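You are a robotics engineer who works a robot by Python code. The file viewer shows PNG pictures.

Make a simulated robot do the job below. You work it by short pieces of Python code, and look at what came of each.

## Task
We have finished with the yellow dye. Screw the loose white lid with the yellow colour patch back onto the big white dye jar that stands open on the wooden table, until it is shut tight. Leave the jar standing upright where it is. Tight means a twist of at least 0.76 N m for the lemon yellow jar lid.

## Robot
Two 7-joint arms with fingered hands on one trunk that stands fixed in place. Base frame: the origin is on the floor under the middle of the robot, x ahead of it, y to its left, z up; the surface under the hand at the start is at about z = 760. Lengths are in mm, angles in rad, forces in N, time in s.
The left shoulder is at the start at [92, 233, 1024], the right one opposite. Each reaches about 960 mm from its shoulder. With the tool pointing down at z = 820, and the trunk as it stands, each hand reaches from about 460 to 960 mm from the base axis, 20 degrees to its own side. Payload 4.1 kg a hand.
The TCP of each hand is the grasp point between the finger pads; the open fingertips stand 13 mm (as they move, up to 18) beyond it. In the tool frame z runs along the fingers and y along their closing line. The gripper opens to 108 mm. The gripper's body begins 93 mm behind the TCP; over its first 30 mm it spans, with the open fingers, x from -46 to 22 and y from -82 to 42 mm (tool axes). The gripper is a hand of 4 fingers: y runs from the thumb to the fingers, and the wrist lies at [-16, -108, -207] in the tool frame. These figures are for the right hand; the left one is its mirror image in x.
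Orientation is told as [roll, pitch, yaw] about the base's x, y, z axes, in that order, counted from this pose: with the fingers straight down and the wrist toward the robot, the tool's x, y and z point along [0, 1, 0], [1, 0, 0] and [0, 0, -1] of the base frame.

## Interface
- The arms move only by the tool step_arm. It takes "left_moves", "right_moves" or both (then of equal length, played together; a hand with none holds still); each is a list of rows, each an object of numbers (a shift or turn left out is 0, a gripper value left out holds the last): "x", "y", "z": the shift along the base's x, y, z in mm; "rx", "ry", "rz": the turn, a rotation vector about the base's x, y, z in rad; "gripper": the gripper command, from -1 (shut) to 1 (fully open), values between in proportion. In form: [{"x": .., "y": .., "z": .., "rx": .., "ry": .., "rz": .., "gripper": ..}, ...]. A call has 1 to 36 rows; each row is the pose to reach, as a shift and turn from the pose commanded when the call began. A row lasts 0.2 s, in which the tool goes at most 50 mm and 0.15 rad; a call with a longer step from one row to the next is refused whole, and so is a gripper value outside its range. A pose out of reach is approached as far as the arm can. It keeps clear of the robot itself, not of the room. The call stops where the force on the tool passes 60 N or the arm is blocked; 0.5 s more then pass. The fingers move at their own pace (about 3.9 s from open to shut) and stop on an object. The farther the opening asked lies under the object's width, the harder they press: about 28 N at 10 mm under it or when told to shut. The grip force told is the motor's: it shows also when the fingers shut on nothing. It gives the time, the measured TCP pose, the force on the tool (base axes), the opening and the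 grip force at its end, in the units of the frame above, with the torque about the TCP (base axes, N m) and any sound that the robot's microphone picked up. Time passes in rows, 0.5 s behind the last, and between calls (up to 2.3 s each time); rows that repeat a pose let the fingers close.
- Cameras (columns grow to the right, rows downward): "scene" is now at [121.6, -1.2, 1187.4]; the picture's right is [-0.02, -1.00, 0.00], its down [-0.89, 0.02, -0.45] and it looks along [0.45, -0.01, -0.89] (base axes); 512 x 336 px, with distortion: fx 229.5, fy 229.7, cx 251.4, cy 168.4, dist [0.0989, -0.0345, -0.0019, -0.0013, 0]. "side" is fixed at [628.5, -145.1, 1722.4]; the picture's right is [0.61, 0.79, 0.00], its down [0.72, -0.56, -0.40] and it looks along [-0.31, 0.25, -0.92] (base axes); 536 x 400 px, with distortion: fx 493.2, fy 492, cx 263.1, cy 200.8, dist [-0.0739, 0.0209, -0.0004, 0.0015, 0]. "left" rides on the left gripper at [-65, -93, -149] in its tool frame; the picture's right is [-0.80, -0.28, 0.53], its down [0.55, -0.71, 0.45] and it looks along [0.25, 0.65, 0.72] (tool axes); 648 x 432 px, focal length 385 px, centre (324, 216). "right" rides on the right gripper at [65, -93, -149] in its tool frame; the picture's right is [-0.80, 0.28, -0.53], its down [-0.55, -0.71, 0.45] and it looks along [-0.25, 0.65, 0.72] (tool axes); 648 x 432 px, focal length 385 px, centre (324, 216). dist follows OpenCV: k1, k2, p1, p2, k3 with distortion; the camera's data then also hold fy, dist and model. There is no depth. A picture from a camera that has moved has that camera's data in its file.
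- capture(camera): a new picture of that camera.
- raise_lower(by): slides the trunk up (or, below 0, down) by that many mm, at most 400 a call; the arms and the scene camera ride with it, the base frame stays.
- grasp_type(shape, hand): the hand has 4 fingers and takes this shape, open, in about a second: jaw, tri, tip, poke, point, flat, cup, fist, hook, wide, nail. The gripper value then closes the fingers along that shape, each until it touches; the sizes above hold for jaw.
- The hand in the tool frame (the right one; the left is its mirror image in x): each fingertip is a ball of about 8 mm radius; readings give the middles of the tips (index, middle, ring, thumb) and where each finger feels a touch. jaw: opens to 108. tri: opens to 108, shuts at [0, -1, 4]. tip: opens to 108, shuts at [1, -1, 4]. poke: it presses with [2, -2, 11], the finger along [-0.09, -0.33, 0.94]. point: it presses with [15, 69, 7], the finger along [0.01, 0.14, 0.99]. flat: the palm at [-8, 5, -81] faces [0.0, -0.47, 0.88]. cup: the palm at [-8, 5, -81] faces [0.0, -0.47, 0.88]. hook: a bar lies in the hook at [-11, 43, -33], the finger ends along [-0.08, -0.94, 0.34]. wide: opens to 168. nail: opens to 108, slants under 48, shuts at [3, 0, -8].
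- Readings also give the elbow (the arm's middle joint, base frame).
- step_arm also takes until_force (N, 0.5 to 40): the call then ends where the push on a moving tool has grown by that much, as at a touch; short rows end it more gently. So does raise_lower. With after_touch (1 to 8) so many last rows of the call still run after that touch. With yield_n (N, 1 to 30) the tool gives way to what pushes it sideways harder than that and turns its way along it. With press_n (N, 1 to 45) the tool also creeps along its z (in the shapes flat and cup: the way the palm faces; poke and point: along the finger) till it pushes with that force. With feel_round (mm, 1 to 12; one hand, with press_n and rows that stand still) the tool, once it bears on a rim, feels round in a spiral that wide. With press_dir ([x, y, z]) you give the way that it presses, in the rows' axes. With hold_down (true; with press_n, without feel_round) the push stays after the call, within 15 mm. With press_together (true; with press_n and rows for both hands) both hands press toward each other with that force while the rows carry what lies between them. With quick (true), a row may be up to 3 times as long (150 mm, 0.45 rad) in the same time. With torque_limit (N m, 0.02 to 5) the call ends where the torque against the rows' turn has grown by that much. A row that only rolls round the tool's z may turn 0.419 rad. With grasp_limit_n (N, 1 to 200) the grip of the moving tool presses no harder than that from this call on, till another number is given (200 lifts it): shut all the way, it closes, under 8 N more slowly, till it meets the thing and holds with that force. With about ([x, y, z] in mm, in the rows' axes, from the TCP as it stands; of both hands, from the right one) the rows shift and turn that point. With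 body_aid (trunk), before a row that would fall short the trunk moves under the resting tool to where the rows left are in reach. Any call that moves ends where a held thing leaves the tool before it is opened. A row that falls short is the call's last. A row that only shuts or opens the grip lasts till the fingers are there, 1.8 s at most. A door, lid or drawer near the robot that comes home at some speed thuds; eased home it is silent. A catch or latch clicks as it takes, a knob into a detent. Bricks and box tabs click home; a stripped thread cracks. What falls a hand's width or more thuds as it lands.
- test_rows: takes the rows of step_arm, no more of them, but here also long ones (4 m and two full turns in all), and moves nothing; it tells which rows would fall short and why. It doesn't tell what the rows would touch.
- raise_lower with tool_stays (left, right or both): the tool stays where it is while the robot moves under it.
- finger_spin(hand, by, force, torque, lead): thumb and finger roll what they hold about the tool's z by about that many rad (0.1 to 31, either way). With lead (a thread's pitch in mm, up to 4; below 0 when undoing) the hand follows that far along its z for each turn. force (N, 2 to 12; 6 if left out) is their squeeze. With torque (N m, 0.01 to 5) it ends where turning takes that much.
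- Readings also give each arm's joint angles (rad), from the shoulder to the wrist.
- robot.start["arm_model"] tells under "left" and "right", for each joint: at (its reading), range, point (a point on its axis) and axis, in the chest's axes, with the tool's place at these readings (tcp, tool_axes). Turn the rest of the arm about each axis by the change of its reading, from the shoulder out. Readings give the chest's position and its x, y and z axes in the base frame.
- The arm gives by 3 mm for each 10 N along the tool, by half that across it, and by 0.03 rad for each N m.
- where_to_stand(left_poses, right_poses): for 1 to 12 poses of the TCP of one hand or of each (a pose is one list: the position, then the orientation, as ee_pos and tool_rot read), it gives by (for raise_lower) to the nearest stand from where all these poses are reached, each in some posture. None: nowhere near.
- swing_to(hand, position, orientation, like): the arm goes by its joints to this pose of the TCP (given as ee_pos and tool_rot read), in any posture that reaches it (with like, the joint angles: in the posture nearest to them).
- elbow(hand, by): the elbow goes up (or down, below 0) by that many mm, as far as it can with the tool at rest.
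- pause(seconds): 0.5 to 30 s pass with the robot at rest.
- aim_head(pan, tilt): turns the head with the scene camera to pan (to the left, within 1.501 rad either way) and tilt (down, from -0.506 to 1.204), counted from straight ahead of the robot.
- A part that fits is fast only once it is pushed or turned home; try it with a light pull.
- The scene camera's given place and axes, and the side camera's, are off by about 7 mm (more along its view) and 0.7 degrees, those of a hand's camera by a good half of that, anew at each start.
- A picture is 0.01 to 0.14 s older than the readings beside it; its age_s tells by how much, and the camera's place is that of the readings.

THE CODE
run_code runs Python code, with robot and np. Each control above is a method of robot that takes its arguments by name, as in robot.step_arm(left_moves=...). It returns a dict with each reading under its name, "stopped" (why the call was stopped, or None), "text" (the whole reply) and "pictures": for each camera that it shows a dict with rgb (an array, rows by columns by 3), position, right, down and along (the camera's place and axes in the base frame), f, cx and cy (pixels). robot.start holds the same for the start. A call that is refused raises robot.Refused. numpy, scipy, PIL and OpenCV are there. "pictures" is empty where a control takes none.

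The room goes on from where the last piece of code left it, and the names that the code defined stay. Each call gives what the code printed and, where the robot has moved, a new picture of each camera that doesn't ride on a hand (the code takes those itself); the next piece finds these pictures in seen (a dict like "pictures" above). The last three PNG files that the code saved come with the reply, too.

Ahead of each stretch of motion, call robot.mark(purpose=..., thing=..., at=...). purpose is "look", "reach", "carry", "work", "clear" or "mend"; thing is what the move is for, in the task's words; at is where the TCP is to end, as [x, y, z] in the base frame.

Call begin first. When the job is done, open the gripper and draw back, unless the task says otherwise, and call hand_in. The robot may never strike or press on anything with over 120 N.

Request:
begin()

```text
The code runs in /workdir/runs/start0.
t: 0.0
left_ee_pos: [508.1, 238.1, 1088.0]
left_tool_rot: [0.0, 0.003, 0.001]
left_ft_force: [-0.5, 0.5, 0.1]
left_ft_torque: [0.05, 0.01, -0.01]
left_grip_width: 107.8
left_finger_force: 0.1
left_shape: jaw
left_fingertips: [[-9.4, 60.6, 3.6], [10.8, 62.2, 4.0], [28.4, 61.9, 0.2], [7.4, -60.6, 1.9]]
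left_joint angles: [1.48, 1.278, -0.538, 1.913, -1.66, 1.873, -2.227]
left_elbow: [320.5, 524.4, 1122.3]
right_ee_pos: [645.1, -195.6, 1052.5]
right_tool_rot: [-0.003, 0.002, 0.0]
right_ft_force: [0.7, 0.0, 0.7]
right_ft_torque: [-0.01, 0.0, -0.01]
right_grip_width: 108.0
right_finger_force: 0.0
right_shape: jaw
right_fingertips: [[8.9, 61.5, 4.5], [-10.0, 61.4, 4.3], [-28.4, 61.6, -0.2], [-7.2, -61.8, 2.1]]
right_joint angles: [1.36, 0.929, -0.585, 1.974, 1.171, -1.915, 1.089]
right_elbow: [408.8, -445.6, 1045.2]
trunk travel left (down, up): [-512.0, 428.0]
chest position: [3.4, 0.5, 1004.3]
chest axes: [[1.0, -0.0002, -0.0041], [0.0002, 1.0, -0.0004], [0.0041, 0.0004, 1.0]]
head pan, tilt: [-0.024, 1.101]
at 0 s; pictures: scene, side
```

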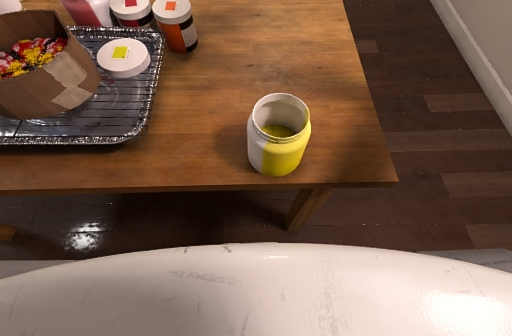

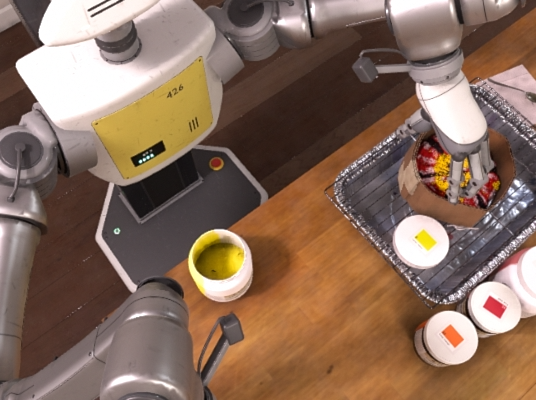

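```python
from PIL import Image
import cv2, json
print(robot.start.keys())
print(robot.start['arm_model'])
P={}
for c in ['scene','side','left','right']:
    r=robot.capture(camera=c)
    P[c]=r['pictures'][c]
    print(c,{k:v for k,v in P[c].items() if k!='rgb'})
def save(p,name,s=2,box=None):
    im=Image.fromarray(p['rgb'] if isinstance(p,dict) else p)
    if box: im=im.crop(box)
    im=im.resize((int(im.width*s),int(im.height*s)),Image.BICUBIC); im.save(name)
save(P['left'],'l.png'); save(P['right'],'r.png'); save(P['scene'],'s.png',3)
```

```text
dict_keys(['stopped', 'text', 't', 'left_ee_pos', 'left_tool_rot', 'left_ft_force', 'left_ft_torque', 'left_grip_width', 'left_finger_force', 'left_shape', 'left_fingertips', 'left_joint angles', 'left_elbow', 'right_ee_pos', 'right_tool_rot', 'right_ft_force', 'right_ft_torque', 'right_grip_width', 'right_finger_force', 'right_shape', 'right_fingertips', 'right_joint angles', 'right_elbow', 'trunk travel left (down, up)', 'chest position', 'chest axes', 'head pan, tilt', 'pictures', 'arm_model'])
{'left': {'at': [1.48056, 1.27706, -0.53826, 1.91358, -1.65981, 1.87291, -2.22687], 'range': [[-1.15192, 2.96706], [-0.40143, 2.56563], [-2.56563, 2.56563], [0.03491, 2.51327], [-2.86234, 2.86234], [-2.00713, 2.00713], [-3.00197, 3.00197]], 'point': [[65.9, 165.3, 0.6], [87.4, 233.0, 19.7], [151.4, 325.7, 42.5], [316.2, 525.6, 118.0], [367.8, 464.2, 193.6], [389.9, 254.5, 294.6], [423.4, 254.5, 250.9]], 'axis': [[0.0012, -0.9552, -0.2959], [0.0863, -0.2947, 0.9517], [-0.5564, -0.8066, -0.1993], [0.6654, -0.2889, -0.6883], [-0.2816, 0.7568, -0.5899], [0.6294, 0.6097, 0.4817], [-0.6076, -0.0003, 0.7943]], 'slides': [False, False, False, False, False, False, False], 'tcp': [499.7, 238.4, 88.4], 'tool_axes': [[0.0001, 1.0, 0.0004], [1.0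, -0.0001, 0.0072], [0.0072, 0.0004, -1.0]]}, 'right': {'at': [1.35891, 0.92852, -0.58469, 1.97344, 1.17112, -1.9141, 1.08996], 'range': [[-1.15192, 2.96706], [-0.40143, 2.56563], [-2.56563, 2.56563], [0.03491, 2.51327], [-2.86234, 2.86234], [-2.00713, 2.00713], [-3.00197, 3.00197]], 'point': [[65.9, -166.0, 0.5], [87.1, -234.5, 17.0], [177.9, -304.8, 18.6], [405.3, -448.5, 40.8], [449.2, -370.0, 104.6], [526.8, -212.7, 259.1], [560.2, -212.7, 215.4]], 'axis': [[-0.0012, -0.9554, 0.2952], [-0.2065, -0.2886, -0.9349], [0.7907, -0.612, 0.0142], [-0.3666, -0.4548, 0.8116], [0.1411, 0.8351, 0.5317], [0.7044, -0.4621, 0.5388], [0.6075, 0.0, -0.7943]], 'slides': [False, False, False, False, False, False, False], 'tcp': [636.5, -196.5, 52.9], 'tool_axes': [[-0.0005, 1.0, -0.0003], [1.0, 0.0005, 0.0072], [0.0072, -0.0003, -1.0]]}}
scene {'position': array([ 121.6,   -1.2, 1187.4]), 'right': array([-2.430e-02, -9.997e-01,  5.000e-04]), 'down': array([-0.8935,  0.0215, -0.4485]), 'along': array([ 0.4484, -0.0113, -0.8938]), 'f': 229.5, 'cx': 251.4, 'cy': 168.4, 'fy': 229.7, 'dist': array([ 0.0989, -0.0345, -0.0019, -0.0013,  0.    ]), 'model': 'radial', 'age_s': 0.047}
side {'position': array([ 628.5, -145.1, 1722.4]), 'right': array([0.6149, 0.7886, 0.    ]), 'down': array([ 0.723 , -0.5638, -0.3993]), 'along': array([-0.3149,  0.2456, -0.9168]), 'f': 493.2, 'cx': 263.1, 'cy': 200.8, 'fy': 492.0, 'dist': array([-0.0739,  0.0209, -0.0004,  0.0015,  0.    ]), 'model': 'radial', 'age_s': 0.048}
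left {'position': array([ 417.2,  174.4, 1238.9]), 'right': array([-0.2834, -0.798 , -0.5319]), 'down': array([-0.7062,  0.5489, -0.4472]), 'along': array([ 0.6488,  0.249 , -0.719 ]), 'f': 385.2, 'cx': 324.0, 'cy': 216.0, 'age_s': 0.035}
right {'position': array([ 552.6, -132.2, 1202.3]), 'right': array([ 0.2844, -0.7975,  0.5321]), 'down': array([-0.7068, -0.5494, -0.4456]), 'along': array([ 0.6476, -0.2493, -0.72  ]), 'f': 385.2, 'cx': 324.0, 'cy': 216.0, 'age_s': 0.025}
at 0 s; pictures: l.png, r.png, s.png
```

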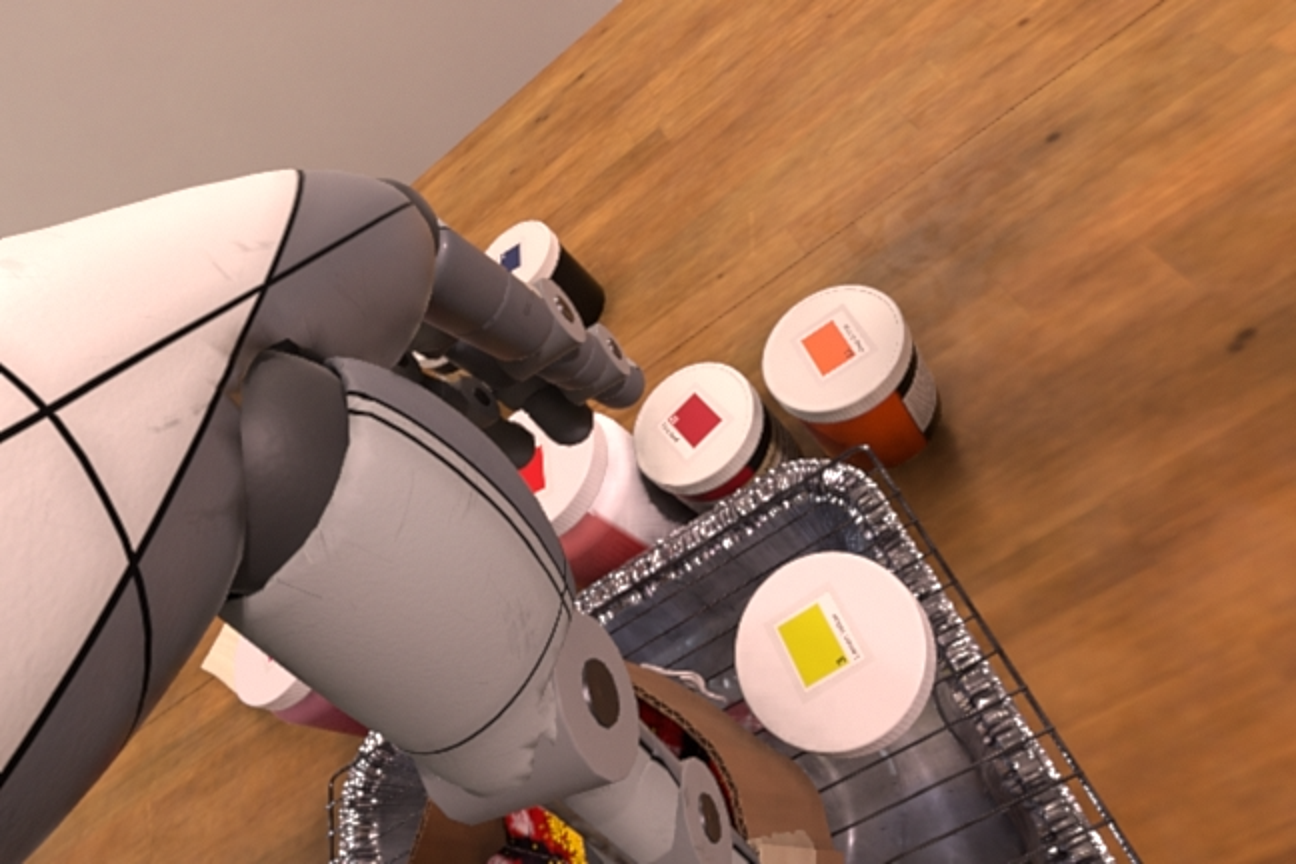

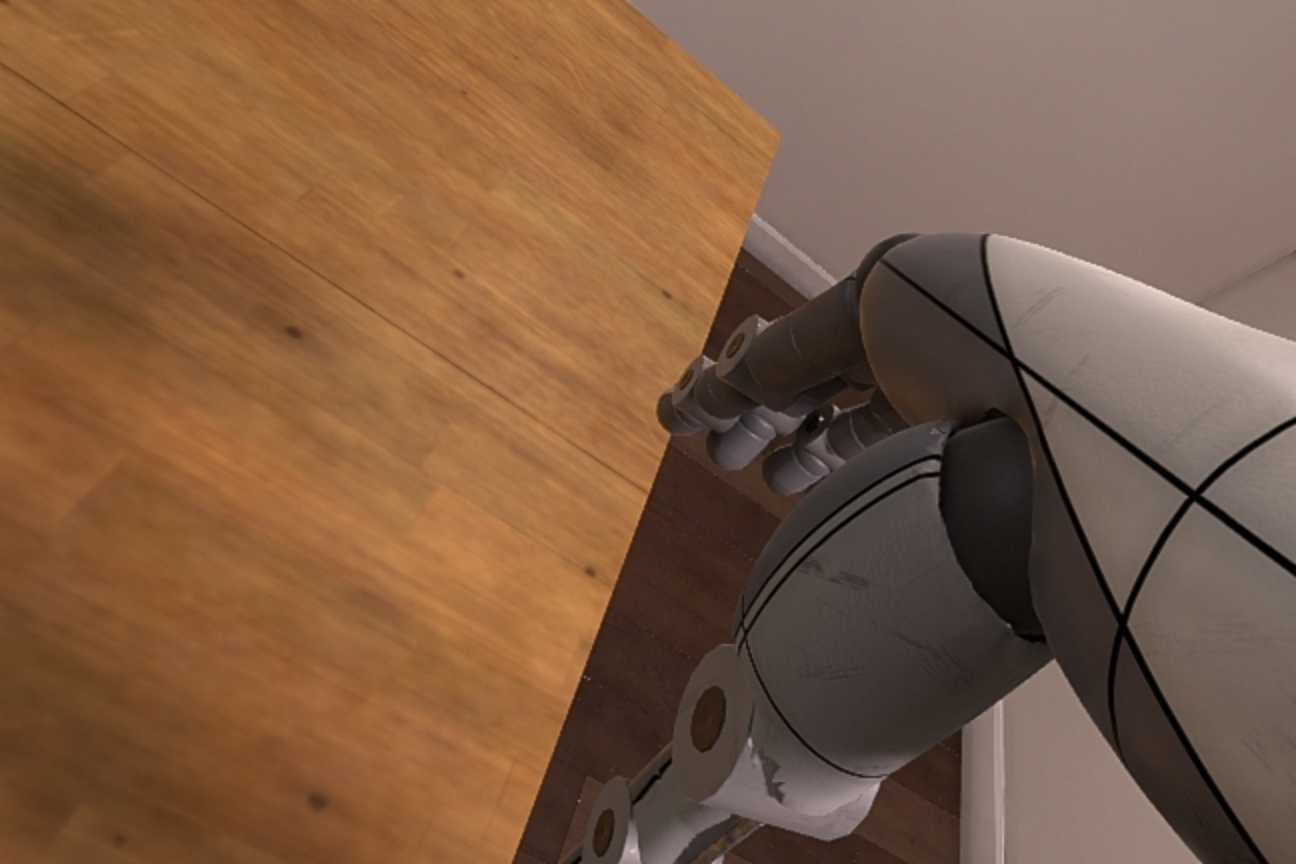

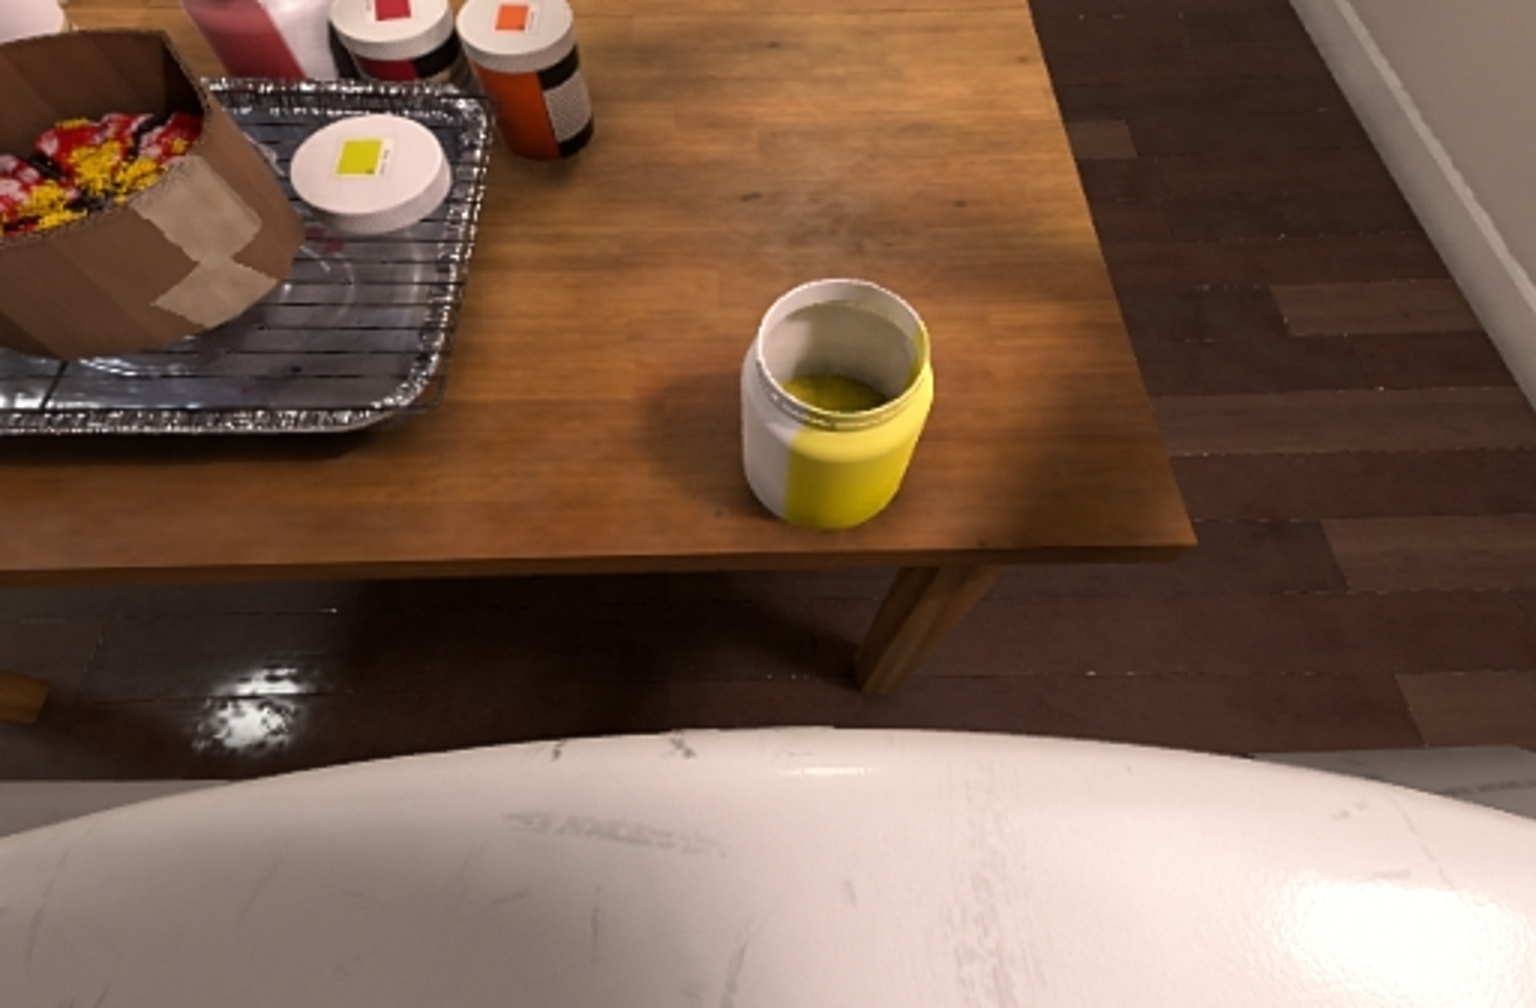

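```python
from PIL import ImageDraw
def K(p):
    return np.array([[p['f'],0,p['cx']],[0,p.get('fy',p['f']),p['cy']],[0,0,1.]]), np.array(p.get('dist',np.zeros(5)),float)
def Rc(p):
    R=np.array([p['right'],p['down'],p['along']],float)
    u,s,vt=np.linalg.svd(R); return u@vt
def ray(p,uv):
    k,d=K(p); uv=np.array(uv,float).reshape(-1,1,2)
    n=cv2.undistortPoints(uv,k,d).reshape(-1,2)
    v=np.c_[n,np.ones(len(n))]@Rc(p)
    return v/np.linalg.norm(v,axis=1,keepdims=True)
def onz(p,uv,z):
    v=ray(p,uv); o=np.array(p['position']); return o+v*((z-o[2])/v[:,2])[:,None]
def proj(p,X):
    k,d=K(p); X=np.array(X,float).reshape(-1,3)
    c=(X-np.array(p['position']))@Rc(p).T
    return cv2.projectPoints(c,np.zeros(3),np.zeros(3),k,d)[0].reshape(-1,2)
def tri(obs):
    A=np.zeros((3,3));b=np.zeros(3)
    for p,uv in obs:
        v=ray(p,uv)[0];M=np.eye(3)-np.outer(v,v);A+=M;b+=M@p['position']
    X=np.linalg.solve(A,b)
    return X,[np.linalg.norm(np.cross(X-p['position'],ray(p,uv)[0])).round(1) for p,uv in obs]
def zoom(p,name,box,s,curves=(),step=10):
    im=Image.fromarray(p['rgb']).crop(box); im=im.resize((im.width*s,im.height*s),Image.BICUBIC)
    d=ImageDraw.Draw(im)
    for x in range((box[0]//step+1)*step,box[2],step):
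        X=(x-box[0]+.5)*s; d.line([X,0,X,8],fill='cyan'); d.text((X+2,8),str(x),fill='cyan')
    for y in range((box[1]//step+1)*step,box[3],step):
        Y=(y-box[1]+.5)*s; d.line([0,Y,8,Y],fill='cyan'); d.text((10,Y-4),str(y),fill='cyan')
    for c,col in curves:
        for u,v in c:
            X=(u-box[0]+.5)*s;Y=(v-box[1]+.5)*s; d.ellipse([X-1.2,Y-1.2,X+1.2,Y+1.2],fill=col)
    im.save(name)
zoom(P['scene'],'a.png',(230,80,330,190),9)
zoom(P['side'],'b.png',(170,215,280,315),9)
zoom(P['side'],'c.png',(320,110,536,380),4,step=20)
```

```text
at 0 s; pictures: a.png, b.png, c.png
```

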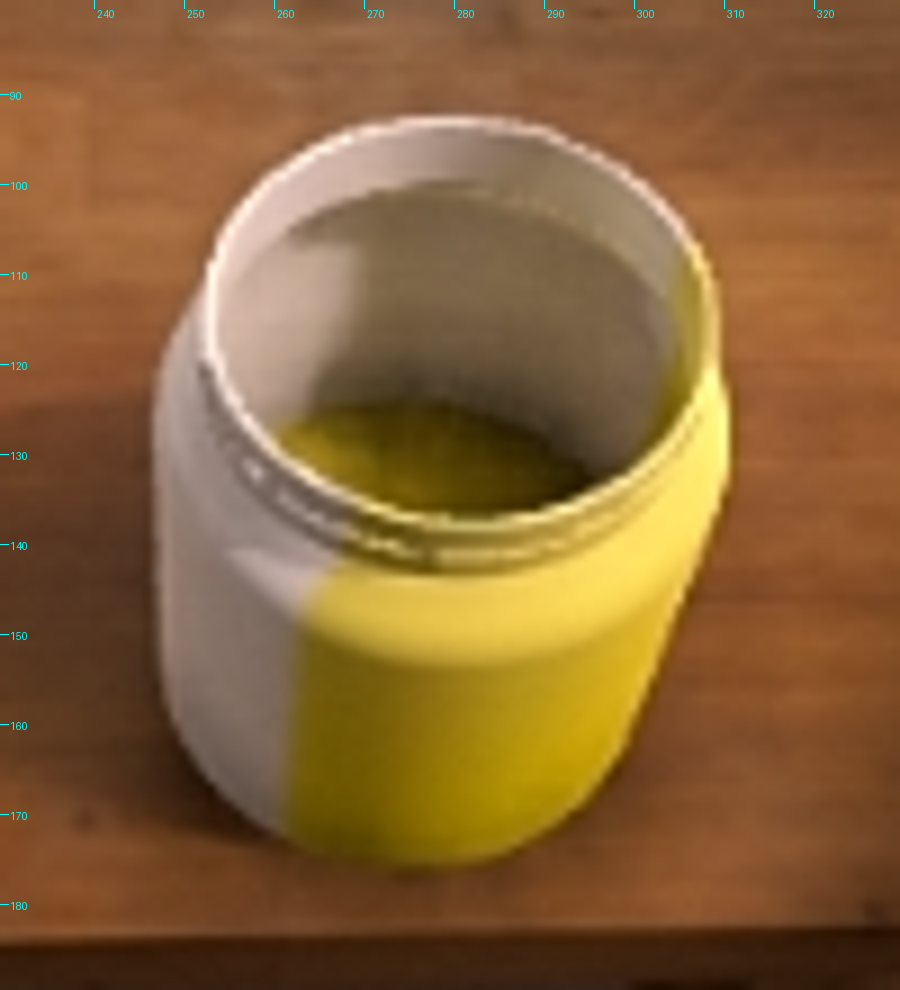

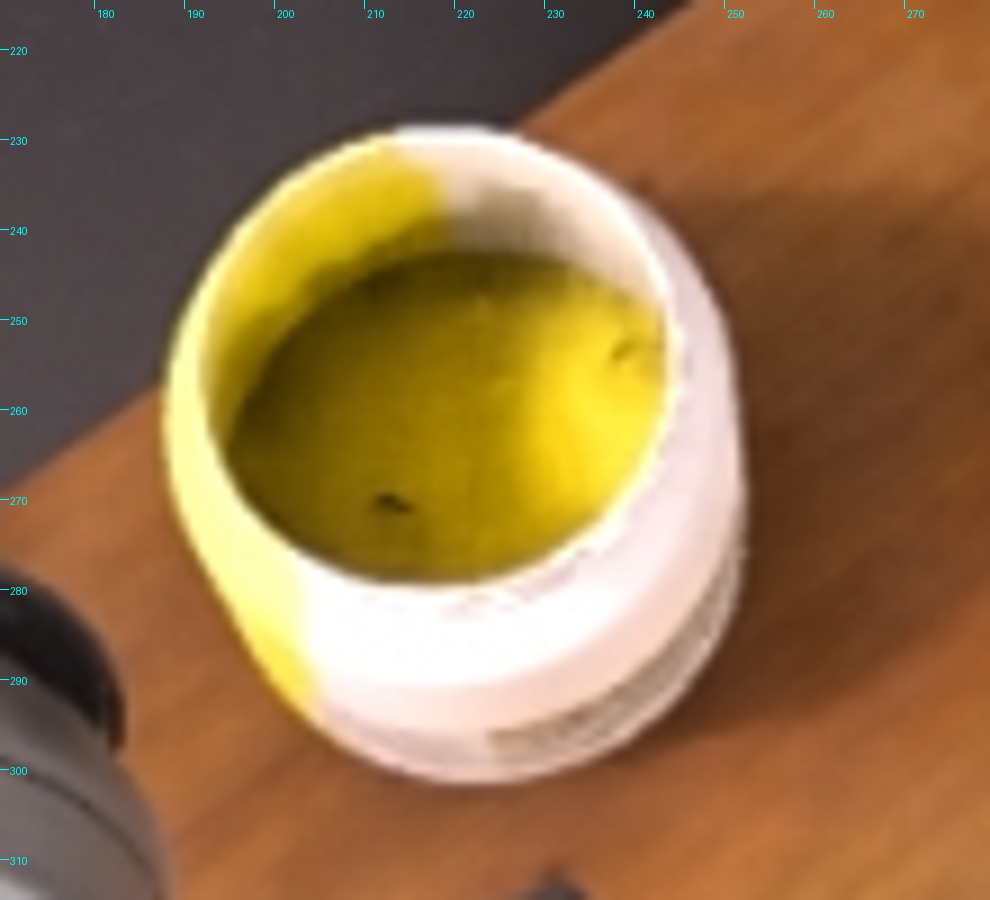

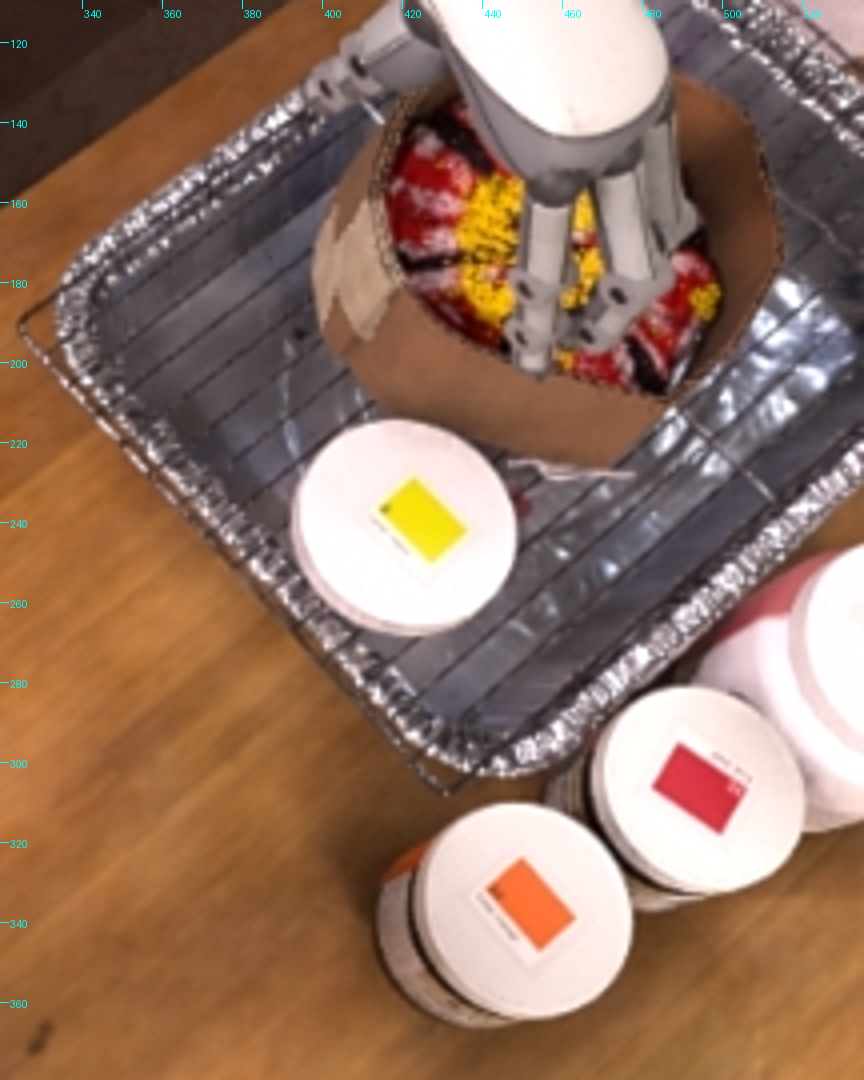

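```python
zoom(P['scene'],'a.png',(80,0,210,90),9)
zoom(P['left'],'b.png',(350,260,490,400),7)
zoom(P['side'],'c.png',(380,200,470,280),10)
def zz(box,s,pts): return np.array(pts,float)/s+np.array(box[:2])-.5
print(tri([(P['scene'],(280.9,114.7)),(P['side'],(218,254.7))]))
print('yellow',tri([(P['scene'],(359/3-.5,156/3-.5)),(P['side'],zz((320,110),4,(422,520))),(P['left'],(812/2-.5,645/2-.5))]))
print('orange',tri([(P['scene'],(511/3-.5,17/3-.5)),(P['side'],zz((320,110),4,(530,904))),(P['left'],(828/2-.5,348/2-.5))]))
print('red',tri([(P['side'],zz((320,110),4,(700,788))),(P['left'],(695/2-.5,421/2-.5))]))
```

```text
(array([372.91914031, -52.18783533, 884.75547453]), [np.float64(4.4), np.float64(4.4)])
yellow (array([579.36446965, 272.96355071, 844.76997117]), [np.float64(5.3), np.float64(8.1), np.float64(3.2)])
orange (array([734.53377611, 180.88344526, 852.49278814]), [np.float64(5.9), np.float64(7.9), np.float64(6.1)])
red (array([743.7038946 , 275.77950468, 864.67229162]), [np.float64(4.6), np.float64(4.6)])
at 0 s; pictures: a.png, b.png, c.png
```

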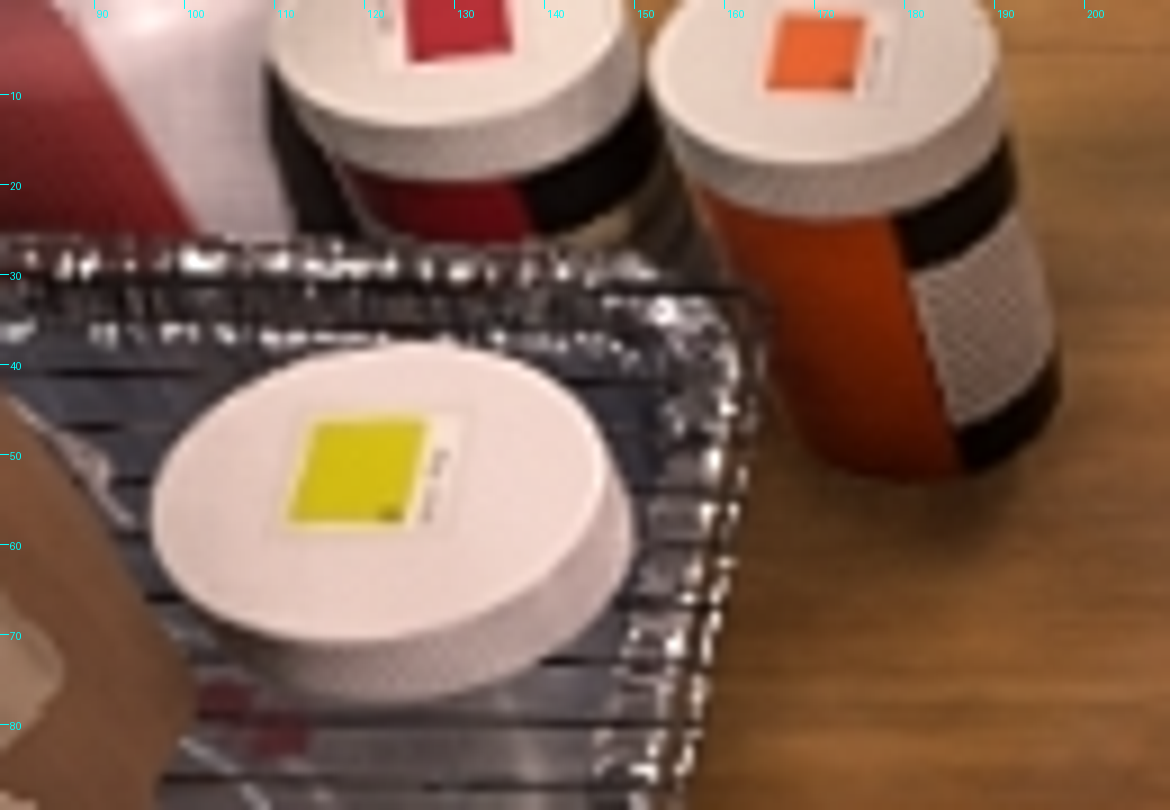

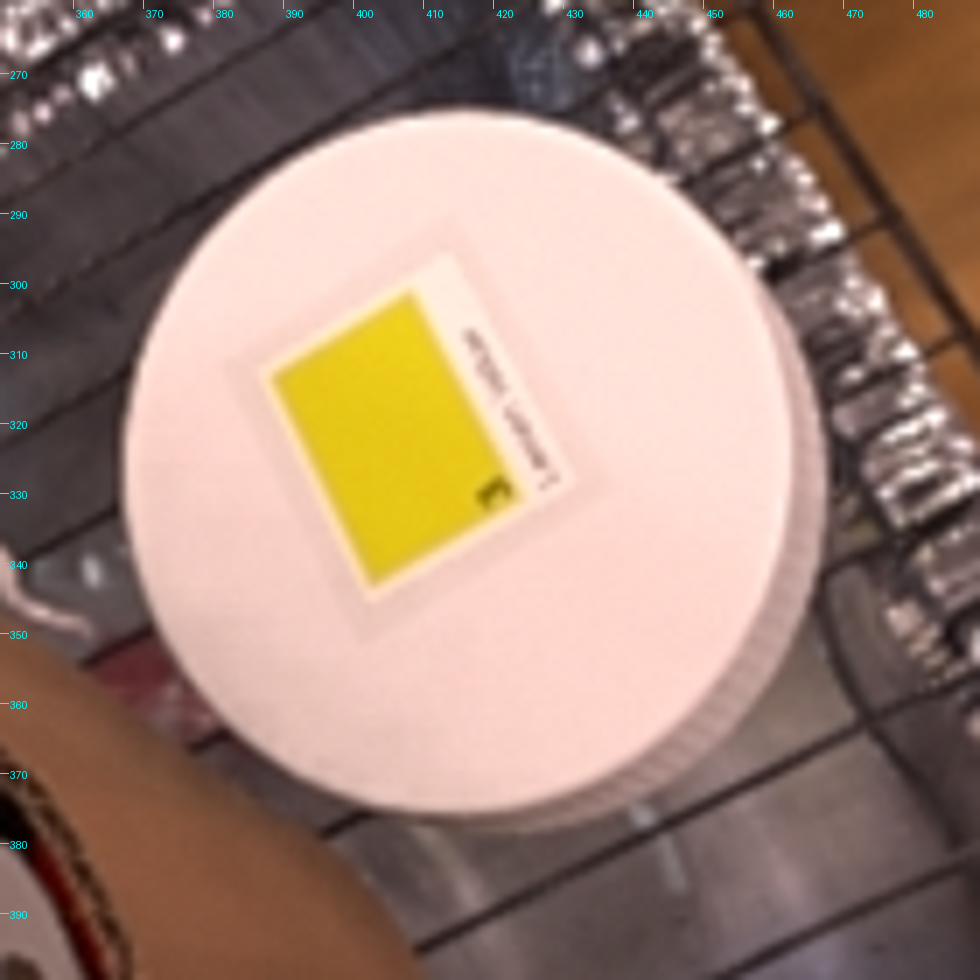

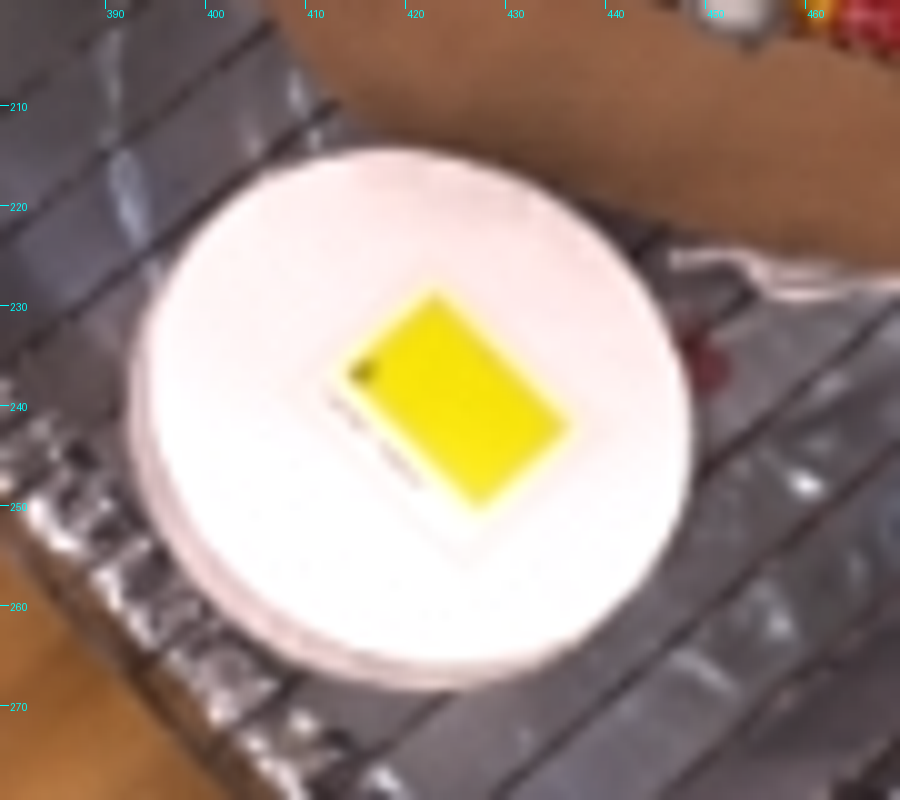

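```python
def avgcap(c,n=6):
    ims=[];
    for i in range(n):
        p=robot.capture(camera=c)['pictures'][c]; ims.append(p['rgb'].astype(float))
    p=dict(p); p['rgb']=np.mean(ims,0).round().astype(np.uint8); p['cam']=c; return p
P={c:avgcap(c) for c in ['scene','side','left','right']}
print(robot.capture(camera='side')['t'] if 't' in robot.capture(camera='side') else None)
def ortho(p,z,xr=(250,1400),yr=(-450,700),res=1.0):
    xs=np.arange(xr[1],xr[0],-res); ys=np.arange(yr[1],yr[0],-res)
    Y,X=np.meshgrid(ys,xs); pts=np.c_[X.ravel(),Y.ravel(),np.full(X.size,z)]
    c=(pts-p['position'])@Rc(p).T
    k,d=K(p); x=c[:,0]/c[:,2]; y=c[:,1]/c[:,2]; r2=x*x+y*y
    f=1+d[0]*r2+d[1]*r2*r2
    xd=x*f+2*d[2]*x*y+d[3]*(r2+2*x*x); yd=y*f+d[2]*(r2+2*y*y)+2*d[3]*x*y
    u=k[0,0]*xd+k[0,2]; v=k[1,1]*yd+k[1,2]
    bad=(c[:,2]<=0)|(r2>2.2); u[bad]=-10
    return cv2.remap(p['rgb'],u.reshape(X.shape).astype(np.float32),v.reshape(X.shape).astype(np.float32),cv2.INTER_CUBIC)
O={c:ortho(P[c],760,res=1.25) for c in P}
Image.fromarray(np.hstack([O['scene'],O['side']])).save('a.png')
Image.fromarray(np.hstack([O['left'],O['right']])).save('b.png')
```

```text
None
at 0 s; pictures: a.png, b.png
```

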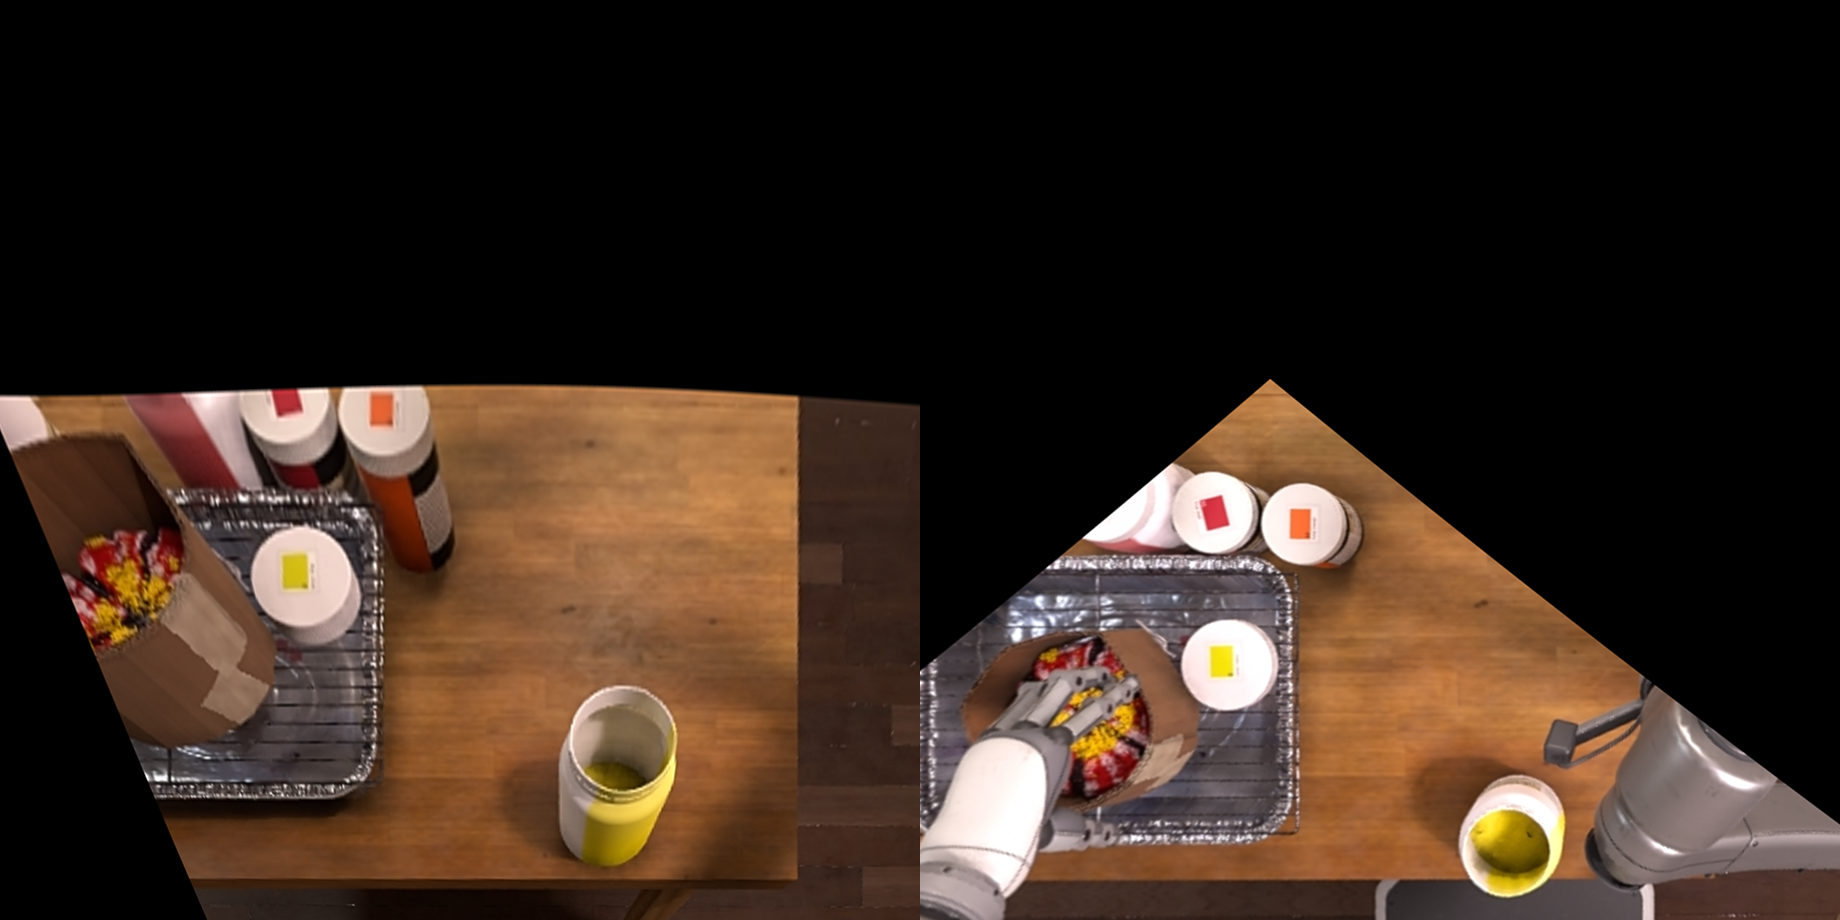

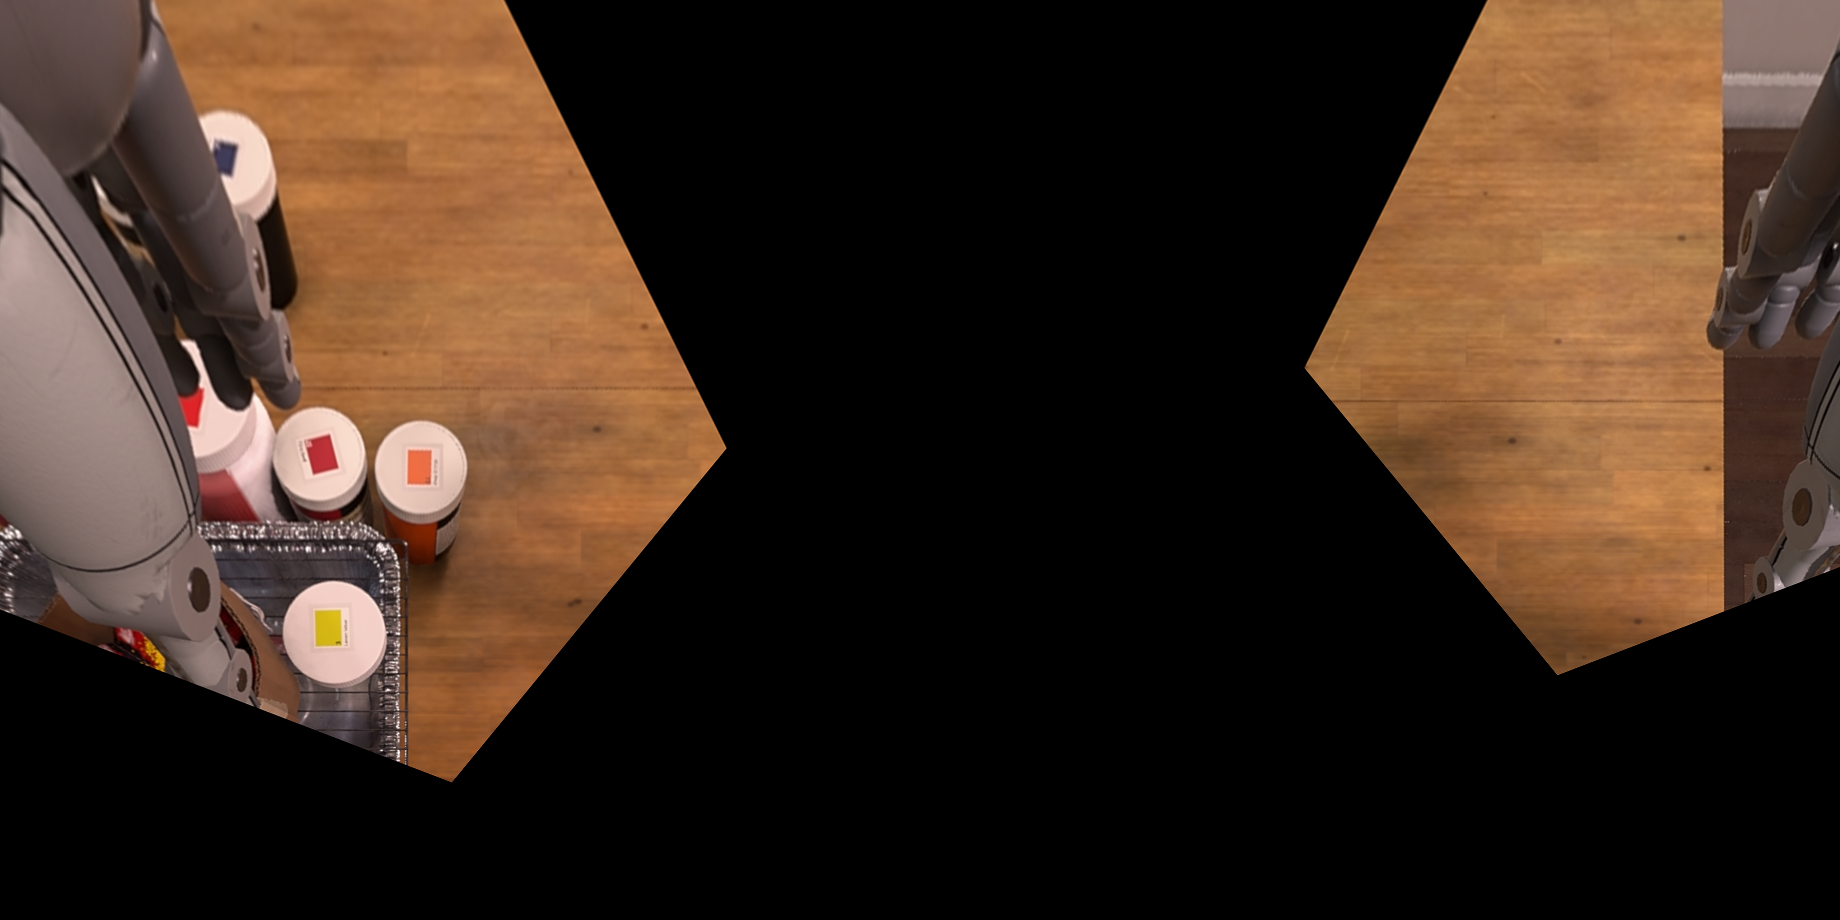

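```python
from scipy.optimize import least_squares
from scipy.spatial.transform import Rotation as Rot
from scipy import ndimage as ndi
kn={'k1':{'scene':(569,609),'side':(561,604),'left':(575,603)},
'k2':{'scene':(590,444),'left':(597,429),'right':(591,440)},
'k3':{'scene':(712,621),'right':(717,621)},
'k4':{'scene':(782,471),'right':(787,468)},
'k5':{'left':(644,326),'right':(638,341)},
'k6':{'left':(570,172),'right':(565,193)},
'k7':{'scene':(547,856)}}
def knot(p,xy,R=14,z=760):
    res=.5
    o=ortho(p,z,(xy[0]-R,xy[0]+R),(xy[1]-R,xy[1]+R),res).astype(float)[...,0]
    g=ndi.gaussian_filter(o,14)-ndi.gaussian_filter(o,4)
    n=g.shape[0]; yy,xx=np.mgrid[:g.shape[0],:g.shape[1]]; g[np.hypot(yy-n/2,xx-n/2)>n*.38]=0
    w=np.clip(g-g.max()*.5,0,None); r=(w*yy).sum()/w.sum(); c=(w*xx).sum()/w.sum()
    X=[xy[0]+R-r*res,xy[1]+R-c*res,z]
    return proj(p,X)[0],X
KN={}
for k,v in kn.items():
    KN[k]={}
    for c,(col,row) in v.items():
        uv,X=knot(P[c],(1400-1.25*row,700-1.25*col)); KN[k][c]=uv; print(k,c,uv.round(1),np.round(X,1))
KN['k7']['side']=np.array([241.2,235.1])
def patch(p,uv,R):
    u,v=int(uv[0]),int(uv[1]); v0=max(v-R,0)
    a=p['rgb'][v0:v+R+1,u-R:u+R+1].astype(float)
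    s=(a.max(2)-a.min(2))/a.max(2); s[a.max(2)<120]=0
    lab,n=ndi.label(s>.45); m=ndi.binary_fill_holes(lab==lab[v-v0,R]); 
    m2=ndi.binary_dilation(m,iterations=2)
    b=a[...,2]; hi=np.median(b[ndi.binary_dilation(m,iterations=3)&~m2]); lo=np.median(b[m])
    w=np.clip((hi-b)/(hi-lo),0,1)*m2
    yy,xx=np.mgrid[:w.shape[0],:w.shape[1]]
    return np.array([(w*xx).sum()/w.sum()+u-R,(w*yy).sum()/w.sum()+v0])
PT={'yel':{'scene':patch(P['scene'],(119,51),13),'side':patch(P['side'],(425,239),16),'left':patch(P['left'],(406,322),28)},
'or':{'scene':patch(P['scene'],(170,5),10),'side':patch(P['side'],(452,335),16),'left':patch(P['left'],(414,174),20)},
'red':{'side':patch(P['side'],(494,306),16),'left':patch(P['left'],(347,210),20)}}
print(PT)
CI={'jar':{'scene':zz((230,80),9,[(211,315),(222,255),(262,192),(320,150),(385,128),(455,121),(530,128),(600,158),(660,205),(700,265),(713,330),(700,400),(660,455),(600,495),(530,518),(460,523),(390,512),(320,480),(262,432),(225,375)]),
 'side':zz((170,215),9,[(196,370),(212,290),(255,218),(320,165),(400,138),(470,133),(550,153),(620,205),(662,275),(675,355),(662,440),(620,510),(550,567),(470,590),(400,589),(320,566),(250,515),(210,450)])},
'lid':{'left':zz((350,260),7,[(124,450),(143,340),(200,235),(290,155),(380,118),(470,109),(570,126),(670,180),(750,275),(787,380),(792,470),(768,590),(705,700),(620,775),(520,810),(430,812),(330,785),(235,722),(165,630),(133,540)]),
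 'side':zz((380,200),10,[(148,390),(175,270),(250,187),(330,155),(400,148),(500,167),(590,220),(660,305),(691,400),(685,490),(640,580),(560,642),(440,662),(330,640),(240,585),(172,490)]),
 'scene':zz((80,0),9,[(151,515),(175,450),(240,392),(320,355),(410,341),(500,353),(570,395),(602,460),(585,530),(520,590),(430,630),(330,641),(240,622),(175,575)])}}
def corr(p,d):
    q=dict(p); R=Rc(p); R2=Rot.from_rotvec(d[3:]).as_matrix()@R
    q['position']=np.array(p['position'])+d[:3]@R; q['right'],q['down'],q['along']=R2; return q
cams=['scene','side','left','right']
sig={'scene':[4,4,6,.007,.007,.007],'side':[4,4,6,.007,.007,.007],'left':[2.3,2.3,3.5,.004,.004,.004],'right':[2.3,2.3,3.5,.004,.004,.004]}
def unpack(x):
    D={c:x[6*i:6*i+6] for i,c in enumerate(cams)}; i=24; zt=x[i]; i+=1
    X={}
    for k in KN: X[k]=np.r_[x[i:i+2],zt]; i+=2
    for k in PT: X[k]=x[i:i+3]; i+=3
    for k in CI: X[k]=x[i:i+4]; i+=4
    return D,zt,X
def res(x):
    D,zt,X=unpack(x); Q={c:corr(P[c],D[c]) for c in cams}; r=[D[c]/sig[c] for c in cams]+[[(zt-760)/4]]
    for k,v in {**KN,**PT}.items():
        for c,uv in v.items(): r.append((proj(Q[c],X[k])[0]-uv)/.4)
    for k,v in CI.items():
        for c,uv in v.items():
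            w=onz(Q[c],uv,X[k][2]); sc=Q[c]['f']/np.linalg.norm(X[k][:3]-Q[c]['position'])
            r.append((np.linalg.norm(w[:,:2]-X[k][:2],axis=1)-X[k][3])*sc/.8)
    return np.concatenate(r)
x0=np.r_[np.zeros(24),760]
for k,v in KN.items(): c=list(v)[0]; x0=np.r_[x0,onz(P[c],v[c],760)[0,:2]]
for k,v in PT.items(): x0=np.r_[x0,tri([(P[c],uv) for c,uv in v.items()])[0]]
x0=np.r_[x0,373,-52,885,46,575,265,845,52]
s=least_squares(res,x0,x_scale='jac'); D,zt,X=unpack(s.x)
cov=np.linalg.inv(s.jac.T@s.jac); _,szt,SX=unpack(np.sqrt(np.diag(cov)))
np.set_printoptions(suppress=True,precision=3,linewidth=150)
print(s.cost*2,len(s.fun),zt,szt); print(D)
for k in X: print(k,X[k],SX[k])
Q={c:corr(P[c],D[c]) for c in cams}
```

```text
k1 scene [249.9  65.2] [638.5 -10.2 760. ]
k1 side [329.4 369.6] [645.8  -1.7 760. ]
k1 left [620.9 168.9] [647.5 -18.7 760. ]
k2 scene [257.4  14.6] [845.1 -37.2 760. ]
k2 left [526.1  68.3] [863.9 -45.8 760. ]
k2 right [146.5 165.8] [849.4 -39.7 760. ]
k3 scene [319.6  67.4] [ 623.8 -190.5  760. ]
k3 right [158.5 400.1] [ 624.1 -196.7  760. ]
k4 scene [340.5  19.5] [ 811.5 -277.   760. ]
k4 right [294.7 285.5] [ 814.8 -283.6  760. ]
k5 left [511.2  10.7] [ 992. -105.  760.]
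k5 right [228.9 136.8] [973.4 -96.9 760. ]
k6 left [414.5   7.7] [1184.1  -12.7  760. ]
k6 right [231.2  45.9] [1157.8   -6.3  760. ]
k7 scene [243.8 169.3] [334.3   9.3 760. ]
{'yel': {'scene': array([119.2909261 ,  52.04356541]), 'side': array([425.21375881, 239.38644573]), 'left': array([405.79547983, 322.38283007])}, 'or': {'scene': array([170.38342839,   5.48697882]), 'side': array([452.12269817, 335.56620396]), 'left': array([413.5883958 , 173.69304316])}, 'red': {'side': array([494.31852927, 306.60834287]), 'left': array([347.14169673, 209.69787682])}}
65.94153462113174 161 762.5738580413241 3.0056794734343484
{'scene': array([ -0.13 ,   2.653, -10.642,  -0.004,   0.   ,  -0.006]), 'side': array([0.046, 0.019, 0.358, 0.007, 0.011, 0.004]), 'left': array([ 2.499,  1.534,  6.181,  0.004, -0.   , -0.001]), 'right': array([ 1.265, -2.255, -1.457, -0.003, -0.003, -0.004])}
k1 [643.621 -13.089 762.574] [2.422 1.958 3.006]
k2 [854.232 -39.157 762.574] [3.364 2.17  3.006]
k3 [ 627.082 -195.749  762.574] [2.485 2.322 3.006]
k4 [ 818.265 -283.77   762.574] [3.286 2.832 3.006]
k5 [979.045 -96.697 762.574] [4.154 2.4   3.006]
k6 [1165.861   -6.052  762.574] [5.565 2.613 3.006]
k7 [331.766  12.627 762.574] [2.167 2.021 3.006]
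yel [575.051 267.651 850.969] [2.265 2.311 3.   ]
or [730.541 177.194 856.21 ] [2.743 2.093 2.844]
red [741.853 272.516 857.15 ] [2.9   2.424 3.081]
jar [373.377 -58.454 885.904  47.443] [1.988 1.882 2.64  0.36 ]
lid [571.805 261.704 850.915  51.081] [2.222 2.265 2.897 0.379]
at 0 s; pictures: none, as the robot has not moved
```

```python
def circ(c,r,z,n=90):
    t=np.linspace(0,2*np.pi,n,endpoint=False); return np.c_[c[0]+r*np.cos(t),c[1]+r*np.sin(t),np.full(n,z)]
J=X['jar'];L=X['lid']
# lid bottom
for c,uv in [('scene',zz((80,0),9,[(635,530),(610,595),(550,650),(470,688),(380,704),(300,695)])),('left',zz((350,260),7,[(826,470),(815,580),(770,690),(690,775),(600,822)]))]:
    f=lambda z: np.linalg.norm(onz(Q[c],uv,z[0])[:,:2]-L[:2],axis=1)-L[3]-.3
    s_=least_squares(f,[830]); print(c,s_.x,s_.fun)
zoom(Q['scene'],'a.png',(230,80,330,190),9,[(proj(Q['scene'],circ(J,r,z)),col) for r,z,col in [(48.5,J[2],'red'),(56,852,'blue'),(56,770,'lime'),(49,868,'magenta')]])
zoom(Q['side'],'b.png',(170,215,280,315),9,[(proj(Q['side'],circ(J,r,z)),col) for r,z,col in [(48.5,J[2],'red'),(56,852,'blue'),(56,770,'lime'),(49,868,'magenta')]])
print('cardboard top corner',tri([(Q['scene'],(163/3,31/3)),(Q['side'],zz((320,110),4,(670,400)))]))
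print('cardboard tape',tri([(Q['scene'],(195/3,156/3)),(Q['side'],zz((320,110),4,(402,275)))]))
print('top rim',onz(Q['side'],zz((320,110),4,[(670,400),(580,385),(490,350),(402,280),(375,200),(385,130)]),925))
print('bottom rim',onz(Q['side'],zz((320,110),4,[(620,465),(500,450),(380,405),(320,320),(312,250)]),833))
print('rack corner',tri([(Q['left'],(866/2,447/2)),(Q['side'],zz((320,110),4,(447,794)))]))
print('rack corner',tri([(Q['scene'],(440/3,406/3)),(Q['side'],zz((320,110),4,(18,325)))]))
print('table corner',onz(Q['scene'],[(1196/3,543/3),(400/3,562/3)],762))
```

```text
scene [834.503] [-0.965 -1.297 -1.088  0.129  1.366  1.622]
left [833.367] [-0.81  -0.541  0.245  0.53   0.631]
cardboard top corner (array([607.927, 364.151, 913.199]), [np.float64(1.2), np.float64(1.2)])
cardboard tape (array([490.134, 310.558, 914.236]), [np.float64(2.2), np.float64(2.2)])
top rim [[607.86  358.056 925.   ]
 [578.196 331.469 925.   ]
 [541.702 311.846 925.   ]
 [492.97  305.06  925.   ]
 [456.278 324.043 925.   ]
 [432.683 353.791 925.   ]]
bottom rim [[613.654 371.151 833.   ]
 [572.069 330.293 833.   ]
 [519.216 300.517 833.   ]
 [468.055 308.897 833.   ]
 [437.378 332.706 833.   ]]
rack corner (array([674.67 , 192.512, 826.859]), [np.float64(1.5), np.float64(1.5)])
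rack corner (array([376.903, 190.551, 827.881]), [np.float64(0.2), np.float64(0.2)])
table corner [[ 296.812 -299.679  762.   ]
 [ 298.996  229.477  762.   ]]
at 0 s; pictures: a.png, b.png
```

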